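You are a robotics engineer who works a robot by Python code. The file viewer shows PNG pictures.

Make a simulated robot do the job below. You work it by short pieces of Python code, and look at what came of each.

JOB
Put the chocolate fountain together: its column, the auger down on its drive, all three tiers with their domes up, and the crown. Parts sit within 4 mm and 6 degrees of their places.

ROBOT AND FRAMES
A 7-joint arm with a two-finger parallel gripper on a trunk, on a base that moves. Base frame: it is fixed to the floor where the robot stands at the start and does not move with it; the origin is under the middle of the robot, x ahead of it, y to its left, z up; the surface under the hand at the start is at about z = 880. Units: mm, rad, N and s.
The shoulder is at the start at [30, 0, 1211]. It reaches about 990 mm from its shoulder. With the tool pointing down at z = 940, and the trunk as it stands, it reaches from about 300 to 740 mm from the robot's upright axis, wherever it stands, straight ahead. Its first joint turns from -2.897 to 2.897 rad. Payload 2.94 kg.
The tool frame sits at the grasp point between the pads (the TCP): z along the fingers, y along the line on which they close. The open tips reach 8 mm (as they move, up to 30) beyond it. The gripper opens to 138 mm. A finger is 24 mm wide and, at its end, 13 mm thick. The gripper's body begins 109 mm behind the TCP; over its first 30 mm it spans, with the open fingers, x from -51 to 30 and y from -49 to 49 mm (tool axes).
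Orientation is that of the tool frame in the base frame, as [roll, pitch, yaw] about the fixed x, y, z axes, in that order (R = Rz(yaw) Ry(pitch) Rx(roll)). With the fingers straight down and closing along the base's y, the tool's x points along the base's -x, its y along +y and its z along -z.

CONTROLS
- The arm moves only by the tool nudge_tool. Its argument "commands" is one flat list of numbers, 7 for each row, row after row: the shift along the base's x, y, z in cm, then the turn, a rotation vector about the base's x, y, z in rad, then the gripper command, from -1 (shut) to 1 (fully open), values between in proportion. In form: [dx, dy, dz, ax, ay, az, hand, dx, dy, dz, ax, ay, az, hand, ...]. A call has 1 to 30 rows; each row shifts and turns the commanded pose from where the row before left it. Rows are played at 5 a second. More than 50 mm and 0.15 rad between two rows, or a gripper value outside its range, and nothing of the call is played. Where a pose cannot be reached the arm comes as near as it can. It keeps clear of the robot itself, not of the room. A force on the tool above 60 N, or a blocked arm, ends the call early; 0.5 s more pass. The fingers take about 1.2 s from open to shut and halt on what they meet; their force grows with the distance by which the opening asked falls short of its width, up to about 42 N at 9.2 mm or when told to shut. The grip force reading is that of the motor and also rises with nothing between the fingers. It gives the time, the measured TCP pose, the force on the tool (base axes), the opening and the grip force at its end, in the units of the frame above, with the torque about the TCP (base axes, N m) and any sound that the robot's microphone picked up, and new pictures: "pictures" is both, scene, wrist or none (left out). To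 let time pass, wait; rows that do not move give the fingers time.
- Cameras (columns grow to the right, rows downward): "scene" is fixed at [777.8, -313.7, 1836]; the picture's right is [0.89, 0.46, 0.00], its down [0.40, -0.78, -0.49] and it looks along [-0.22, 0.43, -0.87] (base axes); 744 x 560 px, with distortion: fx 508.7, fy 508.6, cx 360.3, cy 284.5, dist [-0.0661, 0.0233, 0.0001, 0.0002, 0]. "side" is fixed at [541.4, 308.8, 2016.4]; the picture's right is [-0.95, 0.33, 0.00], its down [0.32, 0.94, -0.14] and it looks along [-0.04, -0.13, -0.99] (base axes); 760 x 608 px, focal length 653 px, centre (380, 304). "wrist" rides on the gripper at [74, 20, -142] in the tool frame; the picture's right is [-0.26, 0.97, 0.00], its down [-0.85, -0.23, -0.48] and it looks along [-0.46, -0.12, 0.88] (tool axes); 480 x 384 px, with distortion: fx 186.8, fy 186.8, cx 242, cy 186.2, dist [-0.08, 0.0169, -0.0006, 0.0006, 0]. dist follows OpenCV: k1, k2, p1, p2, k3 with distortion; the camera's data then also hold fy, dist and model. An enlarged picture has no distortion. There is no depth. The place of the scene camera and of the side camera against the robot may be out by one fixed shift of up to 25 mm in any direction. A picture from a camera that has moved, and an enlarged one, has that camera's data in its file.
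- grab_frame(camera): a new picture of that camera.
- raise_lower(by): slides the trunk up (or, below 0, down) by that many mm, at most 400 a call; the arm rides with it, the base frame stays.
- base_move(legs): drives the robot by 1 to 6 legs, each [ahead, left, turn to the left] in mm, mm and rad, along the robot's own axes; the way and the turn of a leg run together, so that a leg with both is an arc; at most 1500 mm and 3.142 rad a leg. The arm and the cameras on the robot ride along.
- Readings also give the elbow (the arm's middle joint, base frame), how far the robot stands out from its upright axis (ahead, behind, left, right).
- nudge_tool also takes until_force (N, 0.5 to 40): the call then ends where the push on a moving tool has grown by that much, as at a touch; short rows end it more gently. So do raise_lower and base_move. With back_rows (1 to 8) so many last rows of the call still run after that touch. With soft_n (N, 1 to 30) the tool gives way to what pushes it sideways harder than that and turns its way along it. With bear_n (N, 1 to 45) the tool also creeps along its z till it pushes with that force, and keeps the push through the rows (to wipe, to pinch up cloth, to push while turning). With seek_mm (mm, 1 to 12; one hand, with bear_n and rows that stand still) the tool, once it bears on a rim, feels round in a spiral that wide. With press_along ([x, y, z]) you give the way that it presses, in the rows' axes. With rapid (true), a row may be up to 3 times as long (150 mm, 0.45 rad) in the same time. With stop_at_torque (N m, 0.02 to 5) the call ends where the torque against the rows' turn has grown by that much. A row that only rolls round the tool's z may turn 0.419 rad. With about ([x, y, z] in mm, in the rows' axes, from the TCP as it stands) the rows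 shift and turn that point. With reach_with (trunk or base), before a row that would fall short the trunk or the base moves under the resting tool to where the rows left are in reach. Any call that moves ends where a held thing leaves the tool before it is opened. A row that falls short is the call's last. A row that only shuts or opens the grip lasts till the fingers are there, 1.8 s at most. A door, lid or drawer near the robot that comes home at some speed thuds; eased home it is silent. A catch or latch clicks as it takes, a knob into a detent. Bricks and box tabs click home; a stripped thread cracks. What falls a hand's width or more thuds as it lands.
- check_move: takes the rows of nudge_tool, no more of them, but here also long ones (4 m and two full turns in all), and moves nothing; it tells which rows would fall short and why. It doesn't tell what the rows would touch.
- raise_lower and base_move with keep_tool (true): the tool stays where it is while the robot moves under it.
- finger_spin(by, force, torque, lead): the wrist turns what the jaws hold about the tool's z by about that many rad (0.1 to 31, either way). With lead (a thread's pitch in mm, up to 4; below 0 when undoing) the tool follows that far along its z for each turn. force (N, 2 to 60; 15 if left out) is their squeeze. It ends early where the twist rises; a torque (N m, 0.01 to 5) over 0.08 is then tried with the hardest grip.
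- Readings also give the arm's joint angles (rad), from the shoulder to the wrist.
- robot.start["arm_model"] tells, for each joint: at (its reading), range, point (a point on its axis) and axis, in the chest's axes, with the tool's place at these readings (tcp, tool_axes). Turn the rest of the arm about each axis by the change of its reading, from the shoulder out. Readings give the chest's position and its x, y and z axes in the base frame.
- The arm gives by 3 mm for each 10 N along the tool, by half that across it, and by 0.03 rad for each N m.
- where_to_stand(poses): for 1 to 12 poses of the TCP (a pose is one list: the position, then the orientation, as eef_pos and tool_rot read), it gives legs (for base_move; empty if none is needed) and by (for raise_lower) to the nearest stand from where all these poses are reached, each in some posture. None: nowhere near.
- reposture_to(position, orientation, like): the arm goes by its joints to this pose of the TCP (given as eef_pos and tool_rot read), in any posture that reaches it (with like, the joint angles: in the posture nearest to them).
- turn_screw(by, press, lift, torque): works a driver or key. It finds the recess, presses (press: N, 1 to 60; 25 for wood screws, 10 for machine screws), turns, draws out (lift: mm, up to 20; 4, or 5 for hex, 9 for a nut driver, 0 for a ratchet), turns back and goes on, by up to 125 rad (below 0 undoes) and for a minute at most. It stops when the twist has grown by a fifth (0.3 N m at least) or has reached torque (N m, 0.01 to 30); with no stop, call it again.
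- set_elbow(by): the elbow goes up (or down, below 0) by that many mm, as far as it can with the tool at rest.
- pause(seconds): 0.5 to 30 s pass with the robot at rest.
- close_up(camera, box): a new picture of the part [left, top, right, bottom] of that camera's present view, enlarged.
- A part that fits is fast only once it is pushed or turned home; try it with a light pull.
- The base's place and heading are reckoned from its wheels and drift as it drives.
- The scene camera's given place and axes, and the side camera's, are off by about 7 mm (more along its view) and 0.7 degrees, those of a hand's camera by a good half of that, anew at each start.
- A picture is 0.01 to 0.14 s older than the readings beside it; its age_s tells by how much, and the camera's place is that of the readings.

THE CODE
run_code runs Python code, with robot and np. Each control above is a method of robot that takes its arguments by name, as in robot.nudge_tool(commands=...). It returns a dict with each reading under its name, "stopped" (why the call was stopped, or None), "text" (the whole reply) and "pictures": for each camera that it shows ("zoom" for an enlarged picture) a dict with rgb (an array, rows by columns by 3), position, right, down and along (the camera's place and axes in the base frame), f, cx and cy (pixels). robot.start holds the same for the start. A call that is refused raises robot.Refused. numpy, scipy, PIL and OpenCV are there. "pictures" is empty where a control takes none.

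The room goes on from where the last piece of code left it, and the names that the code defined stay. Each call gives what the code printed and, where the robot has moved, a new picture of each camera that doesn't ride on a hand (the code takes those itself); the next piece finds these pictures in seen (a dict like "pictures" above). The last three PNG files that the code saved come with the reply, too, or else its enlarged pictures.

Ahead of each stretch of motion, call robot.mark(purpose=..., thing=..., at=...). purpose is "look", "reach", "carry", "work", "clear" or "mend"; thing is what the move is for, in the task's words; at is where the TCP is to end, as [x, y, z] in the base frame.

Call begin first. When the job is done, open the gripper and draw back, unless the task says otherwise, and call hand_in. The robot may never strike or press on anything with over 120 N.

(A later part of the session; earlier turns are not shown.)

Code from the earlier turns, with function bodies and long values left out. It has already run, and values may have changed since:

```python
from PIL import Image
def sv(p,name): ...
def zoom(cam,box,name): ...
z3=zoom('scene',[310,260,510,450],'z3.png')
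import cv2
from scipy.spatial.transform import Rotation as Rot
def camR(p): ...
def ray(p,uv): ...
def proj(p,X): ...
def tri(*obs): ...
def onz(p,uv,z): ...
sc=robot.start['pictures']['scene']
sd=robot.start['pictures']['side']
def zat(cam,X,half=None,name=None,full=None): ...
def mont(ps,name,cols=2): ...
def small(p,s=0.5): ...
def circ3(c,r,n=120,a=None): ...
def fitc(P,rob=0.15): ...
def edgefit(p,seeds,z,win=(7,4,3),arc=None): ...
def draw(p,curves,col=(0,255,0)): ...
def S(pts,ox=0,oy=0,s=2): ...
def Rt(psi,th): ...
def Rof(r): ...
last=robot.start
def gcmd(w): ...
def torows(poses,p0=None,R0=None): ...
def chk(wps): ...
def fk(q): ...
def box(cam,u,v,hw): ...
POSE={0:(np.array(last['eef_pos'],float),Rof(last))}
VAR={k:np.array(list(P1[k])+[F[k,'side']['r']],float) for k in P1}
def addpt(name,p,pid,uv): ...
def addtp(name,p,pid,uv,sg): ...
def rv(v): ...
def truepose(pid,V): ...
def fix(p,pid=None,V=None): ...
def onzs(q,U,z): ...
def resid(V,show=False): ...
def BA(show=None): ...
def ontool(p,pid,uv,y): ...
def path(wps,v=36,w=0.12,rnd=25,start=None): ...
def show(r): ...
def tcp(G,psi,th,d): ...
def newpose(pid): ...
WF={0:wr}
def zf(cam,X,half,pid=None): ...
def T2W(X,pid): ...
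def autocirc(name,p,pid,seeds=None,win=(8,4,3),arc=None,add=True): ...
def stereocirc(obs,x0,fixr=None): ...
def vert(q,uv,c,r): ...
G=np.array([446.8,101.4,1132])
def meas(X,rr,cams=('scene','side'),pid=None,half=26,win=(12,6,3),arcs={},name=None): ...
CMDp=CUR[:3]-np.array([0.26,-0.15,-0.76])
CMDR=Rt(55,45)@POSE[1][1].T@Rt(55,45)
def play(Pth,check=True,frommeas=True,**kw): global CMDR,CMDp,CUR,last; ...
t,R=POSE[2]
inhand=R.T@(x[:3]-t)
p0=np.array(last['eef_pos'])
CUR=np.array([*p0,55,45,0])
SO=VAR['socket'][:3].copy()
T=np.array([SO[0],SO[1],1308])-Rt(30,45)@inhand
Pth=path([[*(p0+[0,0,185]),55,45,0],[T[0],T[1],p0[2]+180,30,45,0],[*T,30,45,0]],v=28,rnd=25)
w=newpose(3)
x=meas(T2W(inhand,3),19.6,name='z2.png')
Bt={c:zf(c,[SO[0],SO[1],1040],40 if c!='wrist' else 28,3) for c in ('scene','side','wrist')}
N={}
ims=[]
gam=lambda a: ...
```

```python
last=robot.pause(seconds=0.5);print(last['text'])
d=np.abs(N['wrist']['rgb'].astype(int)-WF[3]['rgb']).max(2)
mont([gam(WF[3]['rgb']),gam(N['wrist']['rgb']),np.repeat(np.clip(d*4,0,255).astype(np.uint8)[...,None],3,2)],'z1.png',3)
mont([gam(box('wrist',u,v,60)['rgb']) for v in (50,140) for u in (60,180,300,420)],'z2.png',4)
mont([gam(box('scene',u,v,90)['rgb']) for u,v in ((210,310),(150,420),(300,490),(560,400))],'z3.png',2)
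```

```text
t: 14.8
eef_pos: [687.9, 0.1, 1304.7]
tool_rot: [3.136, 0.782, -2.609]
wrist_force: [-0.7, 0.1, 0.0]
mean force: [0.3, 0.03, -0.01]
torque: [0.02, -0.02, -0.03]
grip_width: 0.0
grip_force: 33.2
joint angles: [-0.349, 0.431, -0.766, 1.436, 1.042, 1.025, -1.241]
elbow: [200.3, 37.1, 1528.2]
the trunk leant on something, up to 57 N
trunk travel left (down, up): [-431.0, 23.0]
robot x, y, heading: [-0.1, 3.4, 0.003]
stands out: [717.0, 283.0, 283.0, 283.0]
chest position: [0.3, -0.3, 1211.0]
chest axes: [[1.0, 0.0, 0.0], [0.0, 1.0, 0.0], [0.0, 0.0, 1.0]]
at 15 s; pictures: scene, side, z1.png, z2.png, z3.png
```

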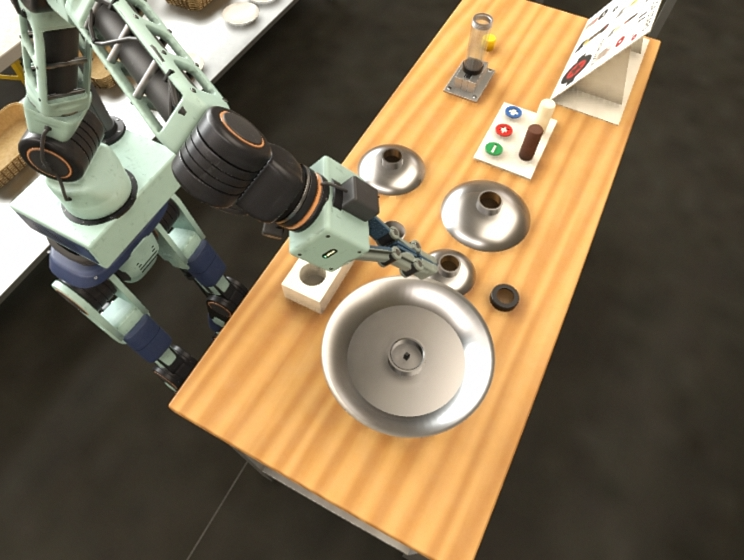

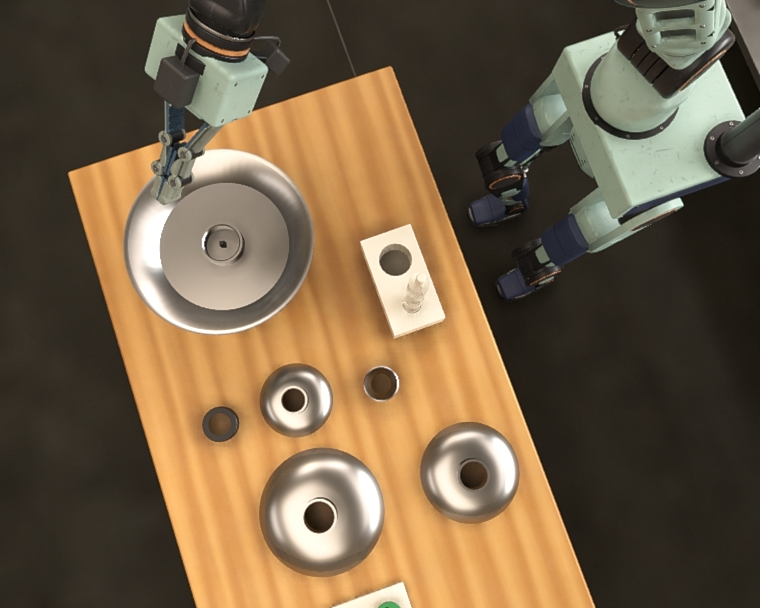

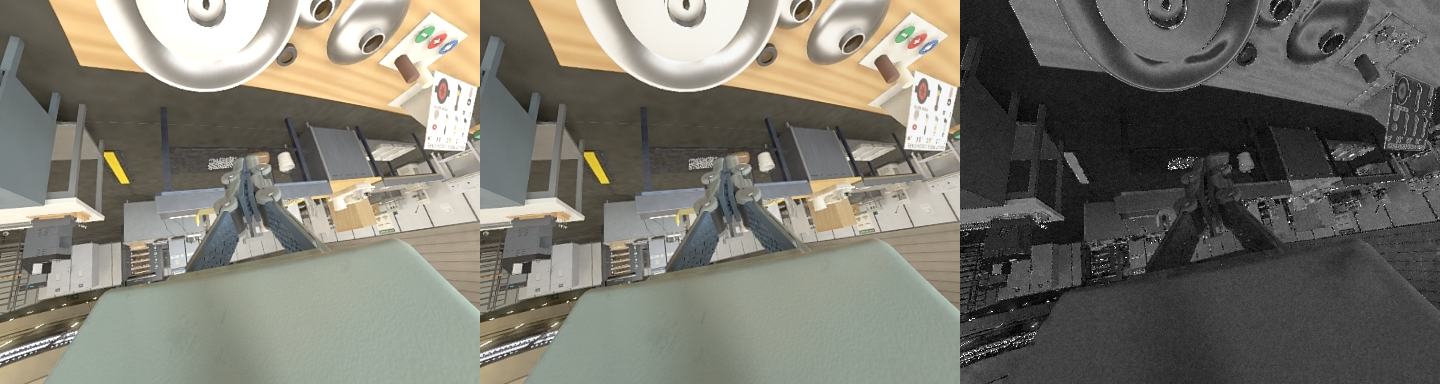

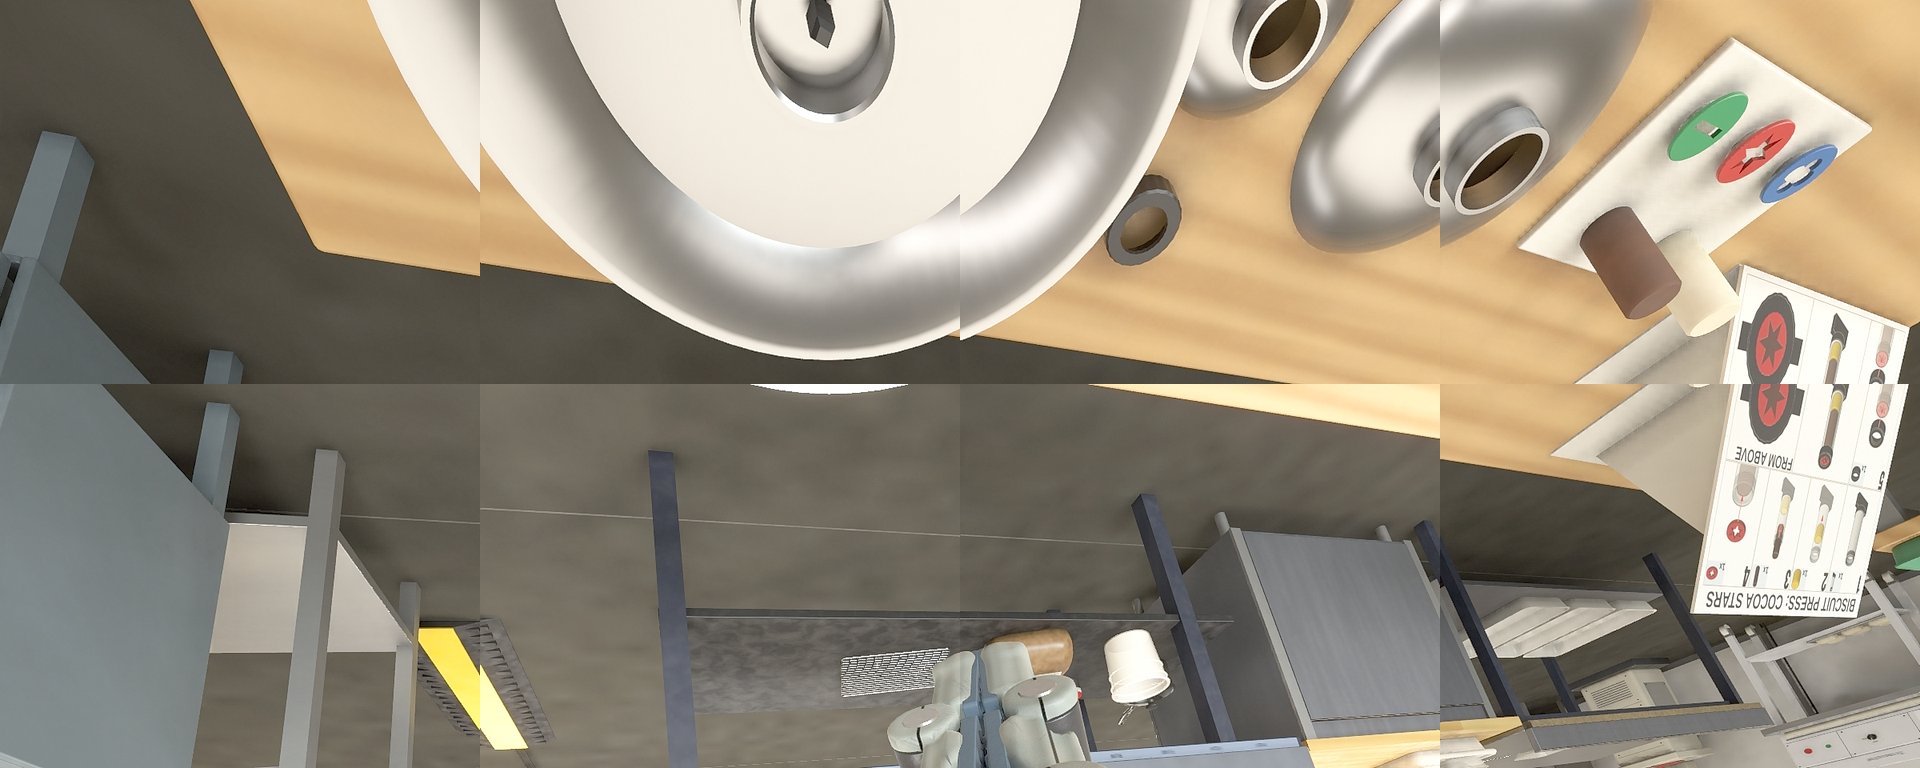

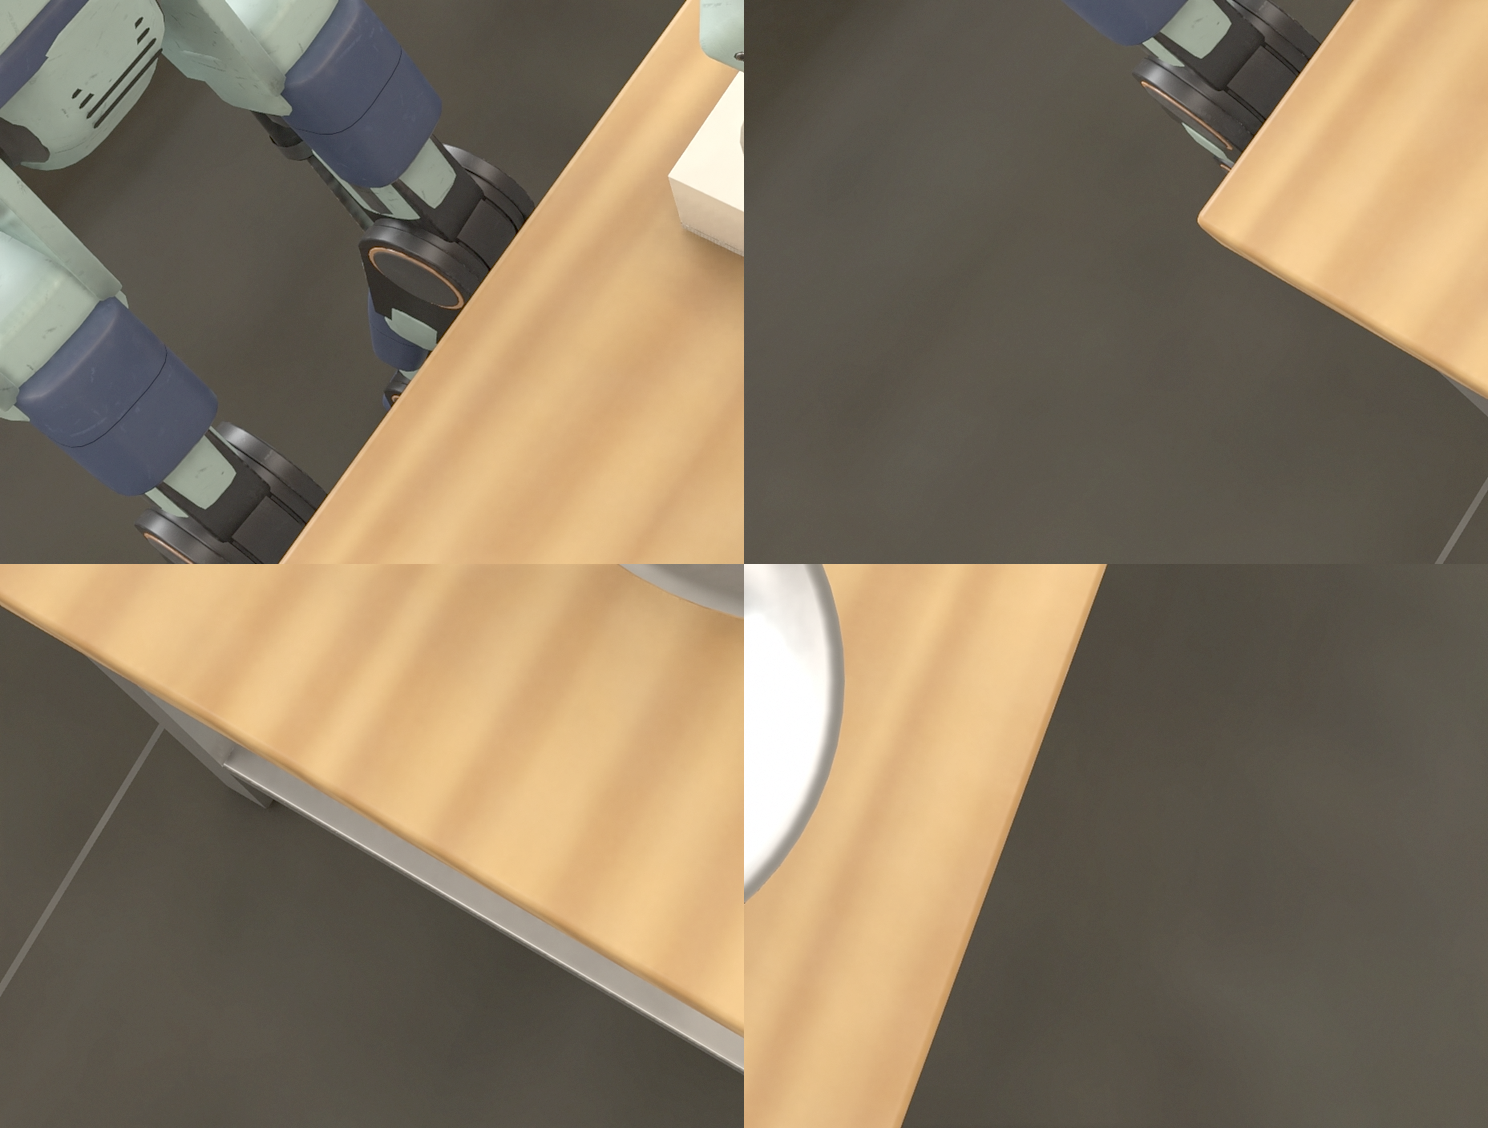

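```python
fsc,fsd=fix(sc),fix(sd)
for z in (700,800,880,950): print(z,onz(fsc,(0,305),z),onz(fsc,(298,0),z),onz(fsd,(748,40),z))
print('table leg foot',onz(fsc,(273,481),0),'shelf corner',[onz(fsc,(262,470),z) for z in (150,200,250)])
def sync(w=None):
    global CUR,CMDp,CMDR
    R=Rof(last);CUR=np.array([*last['eef_pos'],np.degrees(np.arctan2(-R[0,1],R[1,1])),np.degrees(np.arctan2(-R[2,0],-R[2,2])),CUR[5] if w is None else w])
sync();CMDp=CUR[:3].copy();CMDR=Rof(last)
robot.mark(purpose='mend',thing='column (look for it after the drop)',at=[300,-400,850])
Pth=path([[330,-370,1050,42,20,90],[300,-400,850,45,15,90]],v=40,rnd=60)
r=play(Pth)
w=newpose(4)
def big(p,name,s=2,g=True): Image.fromarray(cv2.resize(gam(p['rgb']) if g else p['rgb'],None,fx=s,fy=s,interpolation=cv2.INTER_CUBIC)).save(name)
big(w,'z1.png',2.5)
```

```text
700 [-312.36 -245.75  700.  ] [-313.85 1239.39  700.  ] [-453.06 -144.1   700.  ]
800 [-215.82 -252.45  800.  ] [-217.18 1101.92  800.  ] [-376.96 -109.87  800.  ]
880 [-138.59 -257.81  880.  ] [-139.84  991.93  880.  ] [-316.07  -82.49  880.  ]
950 [ -71.02 -262.5   950.  ] [-72.17 895.7  950.  ] [-262.8   -58.53  950.  ]
table leg foot [ 393.75 -237.14    0.  ] shelf corner [array([ 376.75, -232.23,  150.  ]), array([ 388.83, -234.89,  200.  ]), array([ 400.9 , -237.55,  250.  ])]
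22 rows; err [-1.   0.1  1.5] [-0.92 -2.62 -0.48] | vs cum [-1.   0.1  1.5] [-0.92 -2.62 -0.48]
{'stopped': None, 't': 19.5, 'eef_pos': [299.0, -399.9, 851.5], 'tool_rot': [-3.139, 0.263, -2.356], 'wrist_force': [-0.4, 1.4, -0.3], 'torque': [-0.01, 0.01, 0.01], 'grip_width': 90.1, 'grip_force': 0.1, 'joint angles': [0.623, 1.054, -0.667, 1.742, 1.134, 0.946, -2.724], 'chest position': [0.5, -0.3, 1211.2]}
mount [  73.17   19.38 -141.95]
at 20 s; pictures: scene, side, z1.png
```

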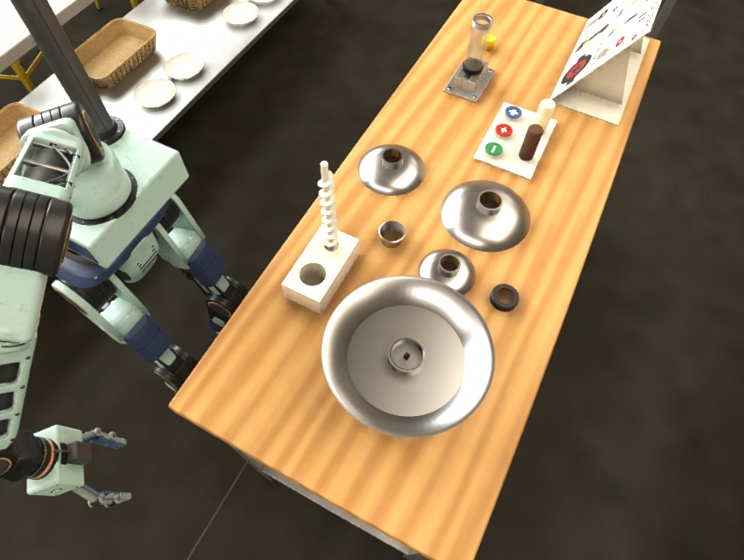

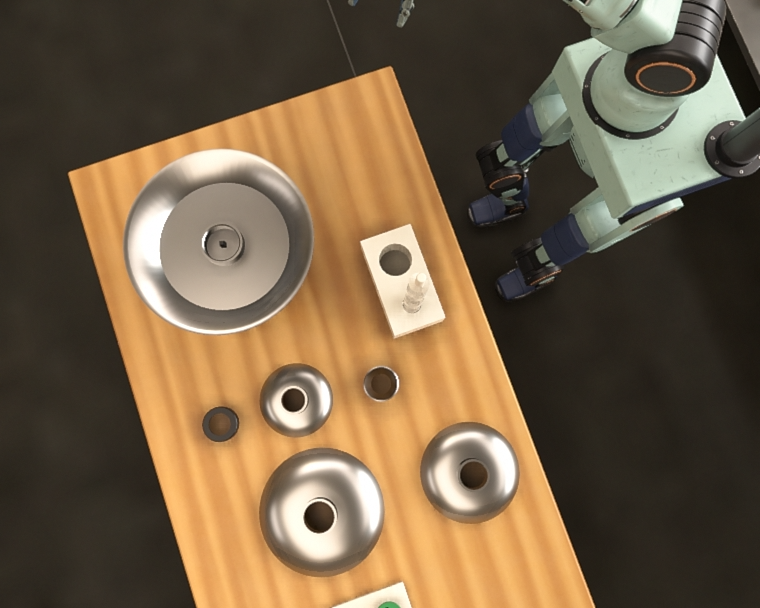

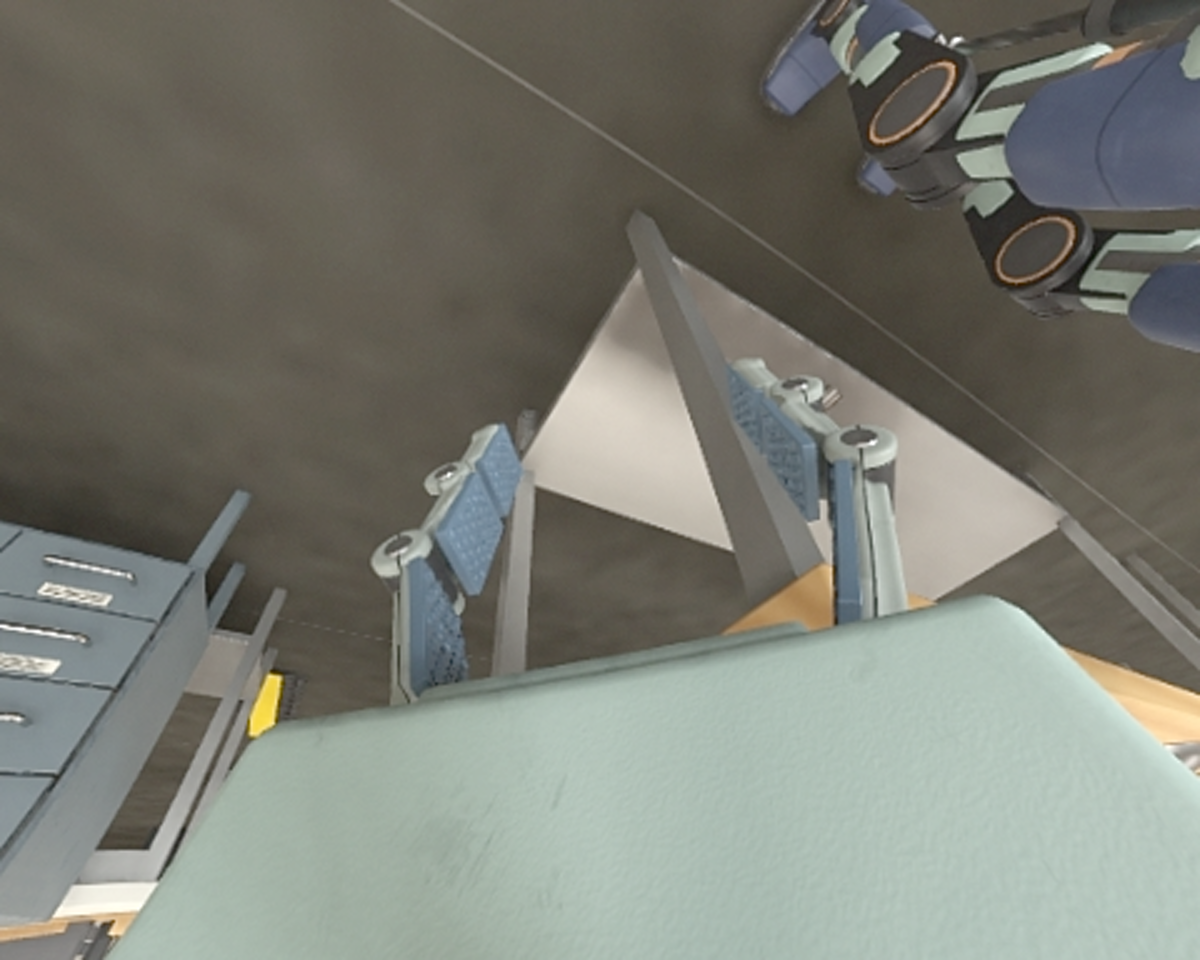

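```python
k1=box('wrist',325,160,25);k2=box('wrist',310,160,70)
big(k1,'z1.png');big(k2,'z2.png')
fw=fix(w,4)
print('shelf corner',tri((fsc,(262,470)),(fw,(640/2.5,262/2.5))))
for z in (150,200,250): print(z,[onz(fw,(u/2.5,v/2.5),z) for u,v in ((678,258),(1062,515),(935,598),(530,485),(832,395))])
print([onz(fw,(u/2.5,v/2.5),0) for u,v in ((638,210),(528,410),(1020,472),(243,492))])
```

```text
shelf corner (array([ 390.47, -236.65,  203.21]), array([1.79, 1.79]))
150 [array([ 365.17, -167.68,  150.  ]), array([ 381.8 , 1408.83,  150.  ]), array([ 890.83, 1456.9 ,  150.  ]), array([ 994.24, -169.68,  150.  ]), array([437.17, 316.13, 150.  ])]
200 [array([ 355.83, -185.75,  200.  ]), array([ 371.46, 1295.38,  200.  ]), array([ 849.69, 1340.54,  200.  ]), array([ 946.84, -187.63,  200.  ]), array([423.48, 268.79, 200.  ])]
250 [array([ 346.49, -203.83,  250.  ]), array([ 361.11, 1181.93,  250.  ]), array([ 808.55, 1224.18,  250.  ]), array([ 899.45, -205.58,  250.  ]), array([409.78, 221.44, 250.  ])]
[array([ 355.63, -236.05,    0.  ]), array([ 889.69, -229.73,    0.  ]), array([ 372.45, 1314.25,    0.  ]), array([1541.7, -865.1,    0. ])]
at 20 s; pictures: z1.png, z2.png
```

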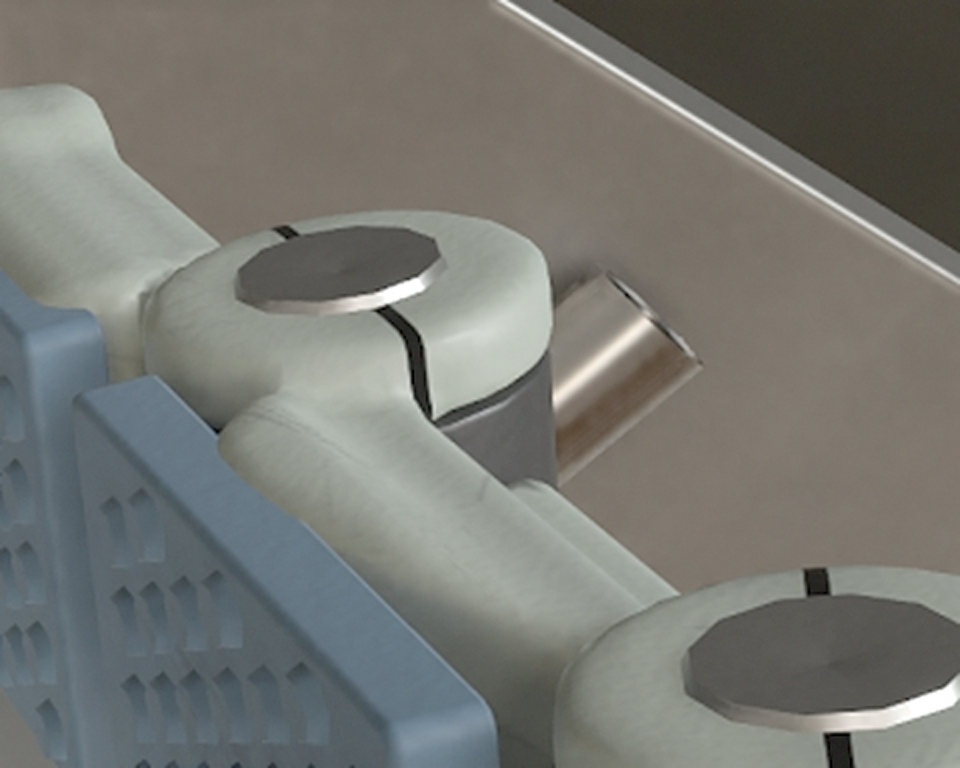

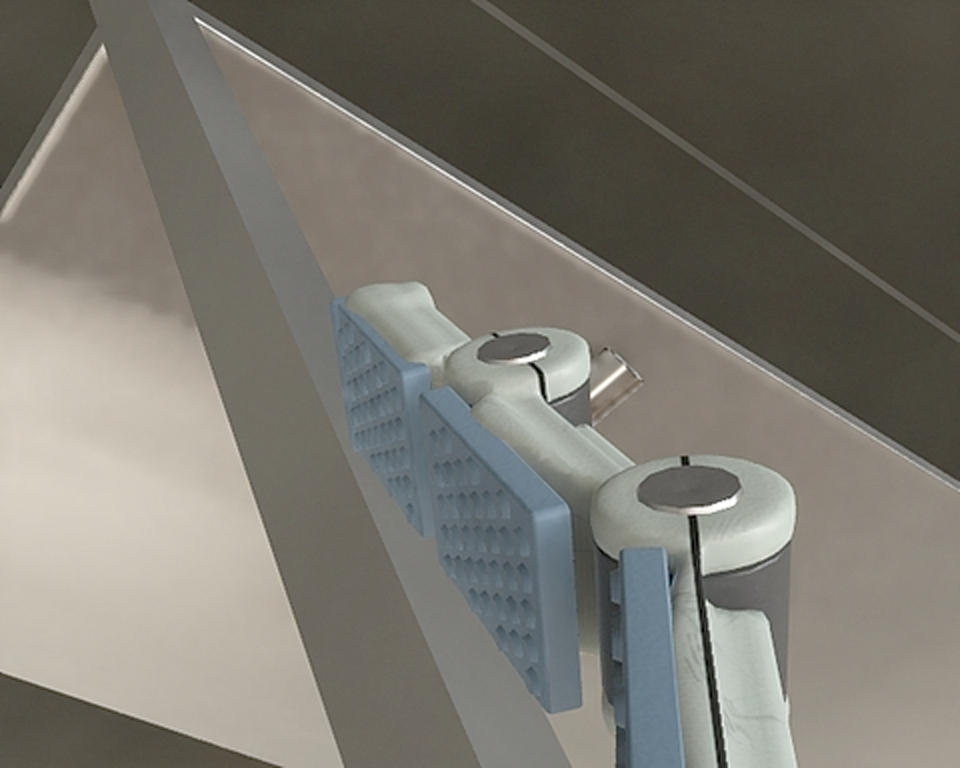

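```python
q=fix(k1,4)
o,d1=ray(q,(603/2,267/2));o,d2=ray(q,(702/2,365/2))
c=onz(q,(652/2,316/2),228);print('end',c,'diam',np.linalg.norm(d1-d2)*np.linalg.norm(c-o))
a,b=onz(q,(702/2,365/2),240),onz(q,(558/2,485/2),240);print(a,b,np.degrees(np.arctan2(*(b-a)[1::-1])))
a,b=onz(q,(603/2,267/2),215),onz(q,(553/2,308/2),215);print(a,b,np.degrees(np.arctan2(*(b-a)[1::-1])))
m1=box('wrist',430,255,50);m2=box('wrist',310,225,40);m3=box('wrist',205,230,50);m4=box('wrist',420,60,60)
mont([gam(m['rgb']) for m in (m1,m2,m3,m4)],'z1.png')
n1=box('scene',150,110,150);n2=box('side',680,64,80);n3=box('scene',80,270,80);n4=box('side',660,260,100)
mont([gam(m['rgb']) for m in (n1,n2,n3,n4)],'z2.png')
big(WF[1],'z3.png',3)
```

```text
end [403.75 241.11 228.  ] diam 37.11226926362892
[405.21 255.3  240.  ] [452.59 251.23 240.  ] -4.91399695067892
[402.4  227.95 215.  ] [418.42 225.9  215.  ] -7.272302771744535
at 20 s; pictures: z1.png, z2.png, z3.png
```

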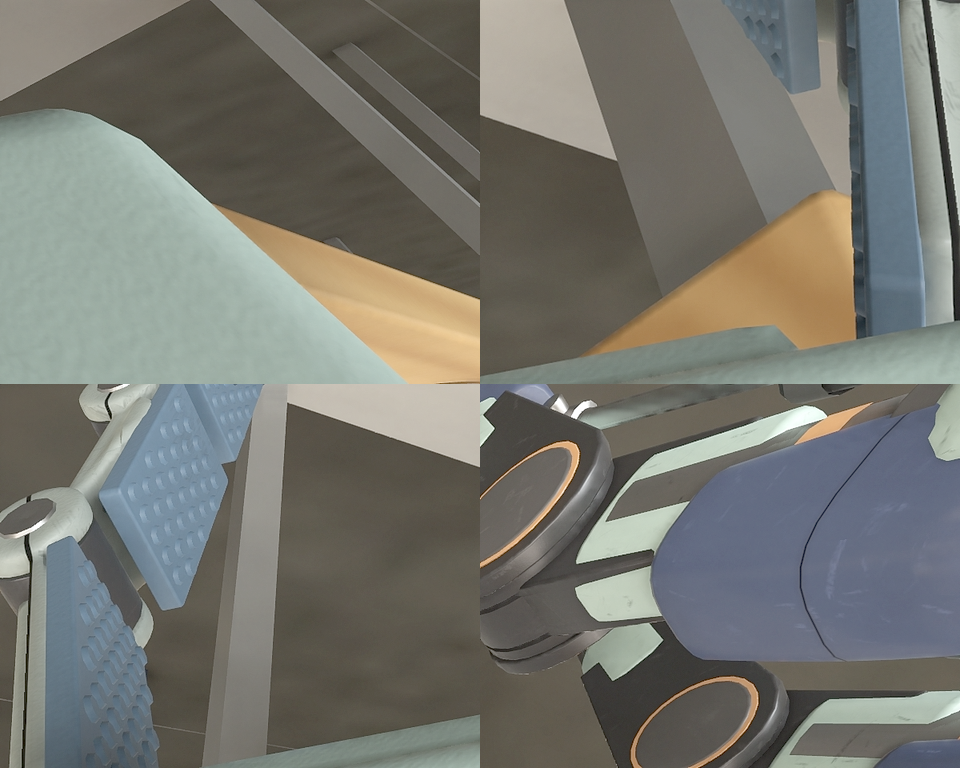

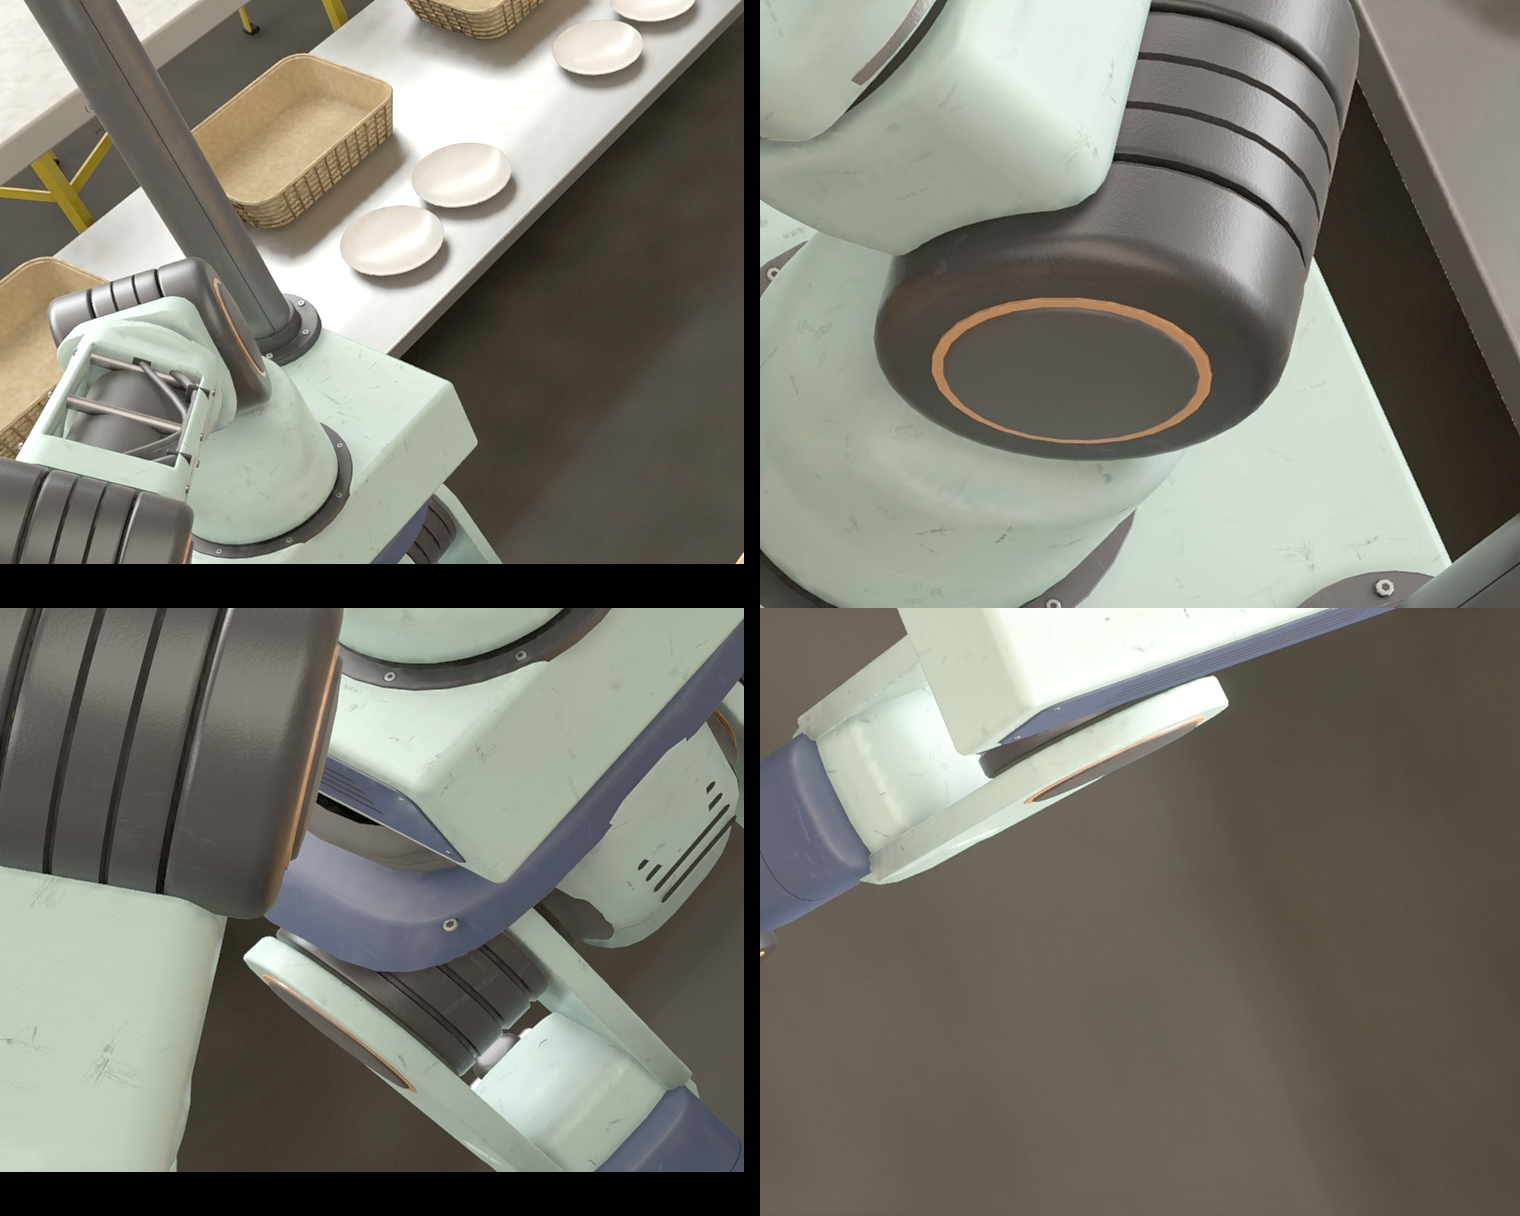

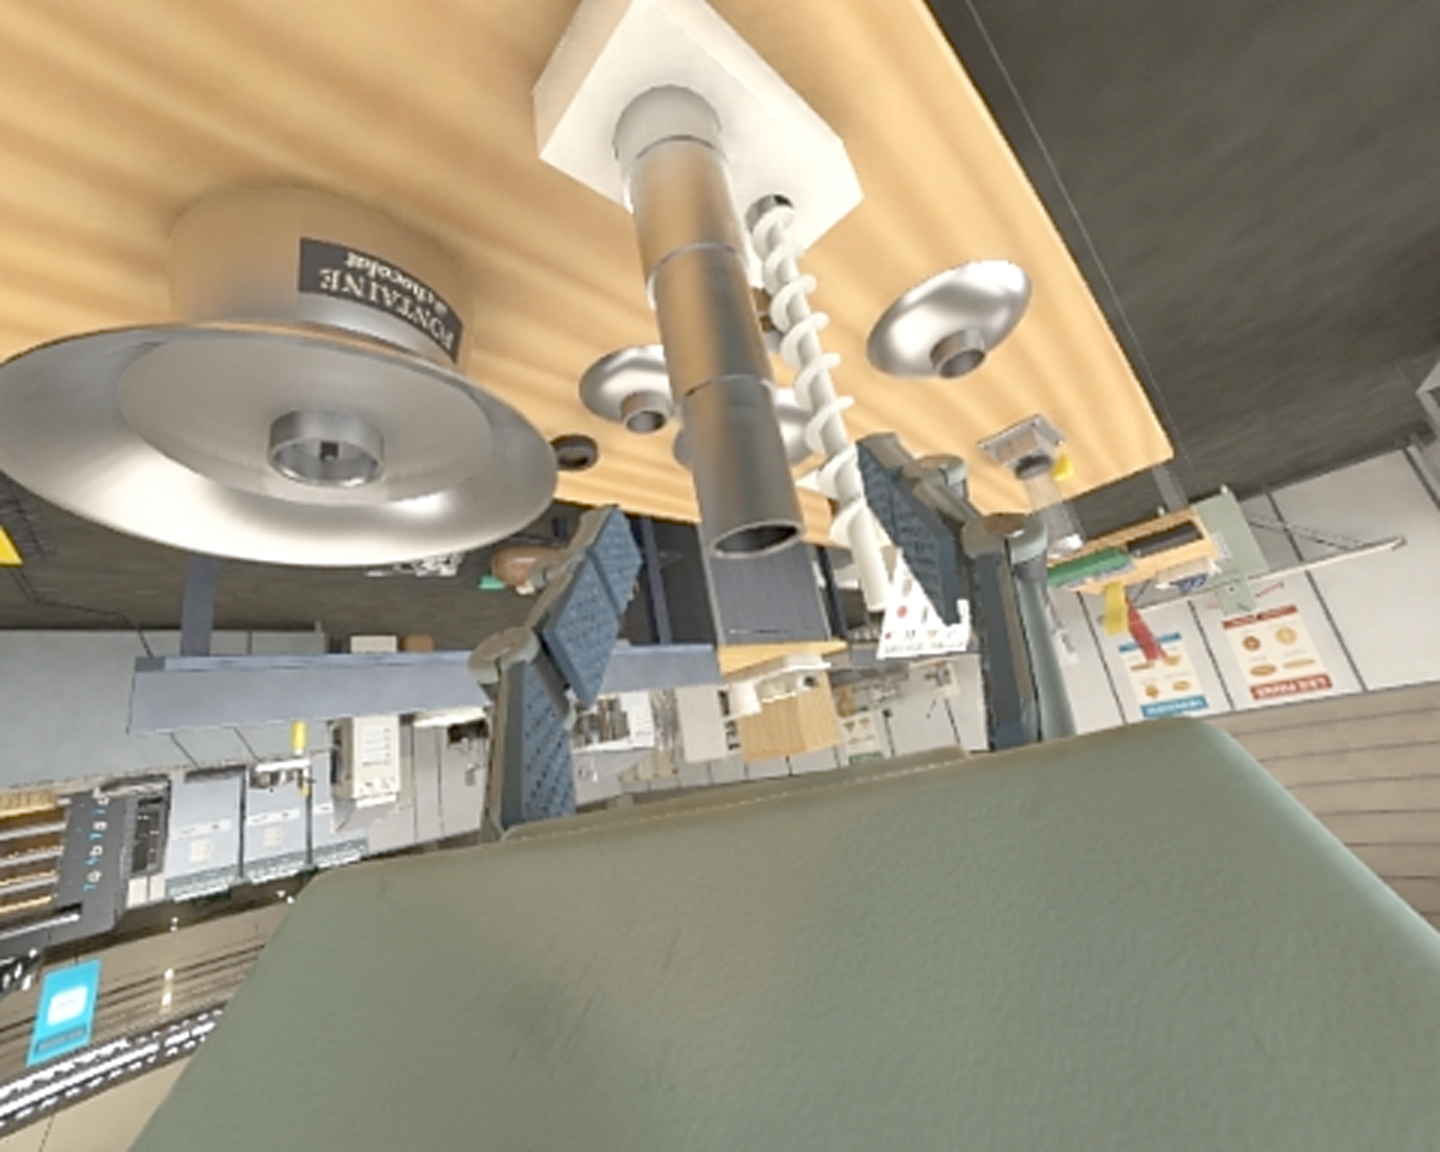

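```python
fn1,fn2=fix(n1),fix(n2)
for z in (0,50,100,150,200): print(z,onz(fn1,(400,340),z),onz(fn1,(740,15),z),'| side top',onz(fn2,(1500-760,290),z),'bottom',onz(fn2,(1500-760,395),z))
kn=fix(box('scene',210,310,90))
print('left knee',tri((kn,(416,276)),(fw,(1036/2.5,251/2.5))))
print('toe',onz(fsd,(468,214),20),onz(fsd,(497,287),20))
def rpy(R): return [float(a) for a in Rot.from_matrix(R).as_euler('xyz')]
for th in (25,40):
    ps=[[*map(float,tcp([543,229,228+dz],-5,th,12)),*rpy(Rt(-5,th))] for dz in (0,150)]
    print(th,robot.where_to_stand(poses=ps)['text'])
```

```text
0 [-1020.71   884.52     0.  ] [-985.05 2210.72    0.  ] | side top [-979.85 -307.35   -0.  ] bottom [-948.46 -236.83    0.  ]
50 [-971.55  851.66   50.  ] [-936.87 2141.73   50.  ] | side top [-941.95 -292.13   50.  ] bottom [-911.34 -223.36   50.  ]
100 [-922.39  818.8   100.  ] [-888.68 2072.75  100.  ] | side top [-904.04 -276.91  100.  ] bottom [-874.21 -209.89  100.  ]
150 [-873.24  785.94  150.  ] [-840.49 2003.77  150.  ] | side top [-866.14 -261.69  150.  ] bottom [-837.09 -196.42  150.  ]
200 [-824.08  753.09  200.  ] [-792.31 1934.78  200.  ] | side top [-828.23 -246.47  200.  ] bottom [-799.96 -182.96  200.  ]
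left knee (array([ 83.18,  84.43, 464.9 ]), array([0.42, 0.42]))
toe [  97.55 -133.18   20.  ] [ 94.44 114.52  20.  ]
25 legs: []
by: -400.0
40 legs: []
by: -400.0
at 20 s; pictures: scene, side, 154_zoom.png
```

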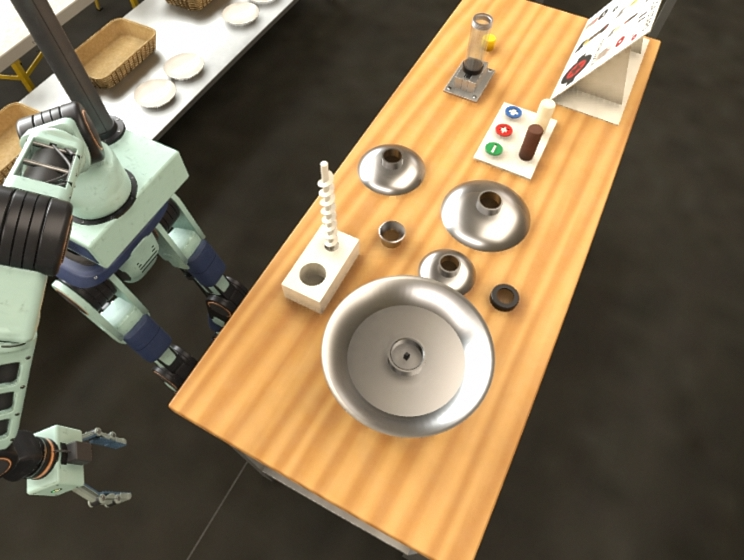

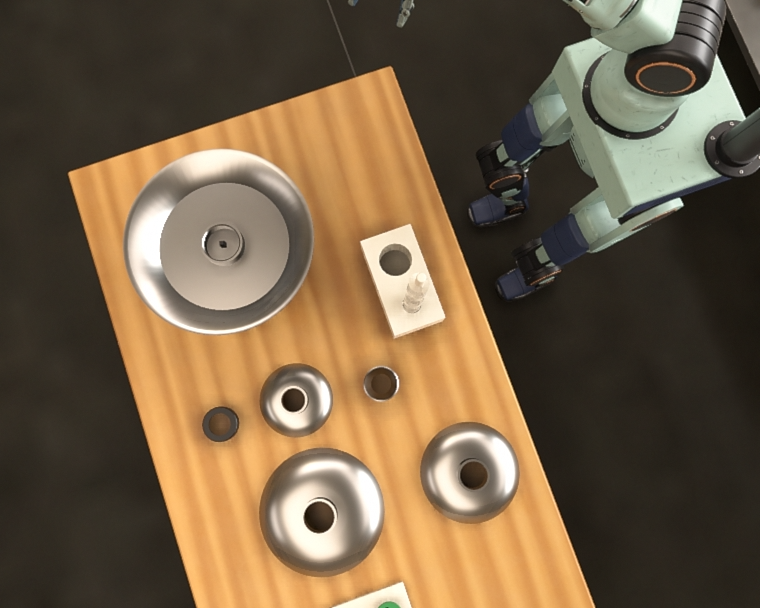

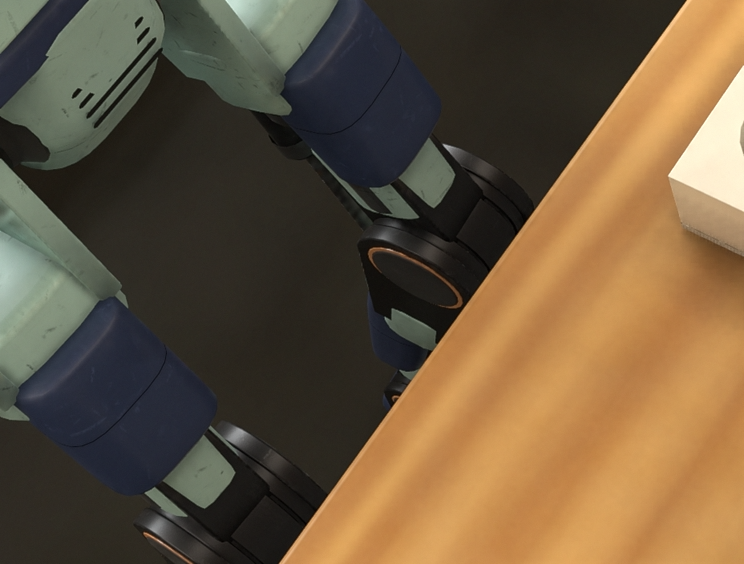

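```python
robot.mark(purpose='mend',thing='column (fetch it from the lower shelf)',at=[550,228,238])
last=robot.base_move(legs=[[-230,200,0]]);print(last['text'])
if last['stopped'] is None:
    last=robot.raise_lower(by=-400);print(last['text'])
sync();CMDp=CUR[:3].copy();CMDR=Rof(last)
w=newpose(5);big(w,'z1.png',2.5)
```

```text
t: 22.0
eef_pos: [72.3, -204.5, 853.0]
tool_rot: [-3.139, 0.263, -2.356]
wrist_force: [1.1, 0.0, -0.2]
torque: [0.0, -0.01, 0.01]
grip_width: 90.1
grip_force: 0.0
joint angles: [0.621, 1.052, -0.668, 1.744, 1.136, 0.944, -2.724]
elbow: [54.7, -11.1, 1364.8]
trunk travel left (down, up): [-432.0, 22.0]
robot x, y, heading: [-227.3, 194.6, -0.0]
stands out: [353.0, 283.0, 283.0, 501.0]
chest position: [-226.9, 196.4, 1211.9]
chest axes: [[1.0, -0.0011, -0.0001], [0.0011, 1.0, 0.0001], [0.0001, -0.0001, 1.0]]
t: 27.2
eef_pos: [72.6, -203.4, 452.6]
tool_rot: [-3.139, 0.263, -2.356]
wrist_force: [0.4, -1.0, 0.2]
torque: [0.02, -0.02, 0.02]
grip_width: 90.1
grip_force: 0.1
joint angles: [0.621, 1.051, -0.667, 1.745, 1.134, 0.944, -2.723]
elbow: [56.5, -10.3, 967.8]
trunk travel left (down, up): [-32.0, 422.0]
robot x, y, heading: [-227.7, 194.9, -0.0]
stands out: [353.0, 283.0, 283.0, 501.0]
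chest position: [-226.1, 195.8, 812.7]
chest axes: [[1.0, -0.0011, 0.0], [0.0011, 1.0, 0.0], [0.0, 0.0, 1.0]]
mount [  72.82   19.31 -143.  ]
at 27 s; pictures: scene, side, z1.png
```

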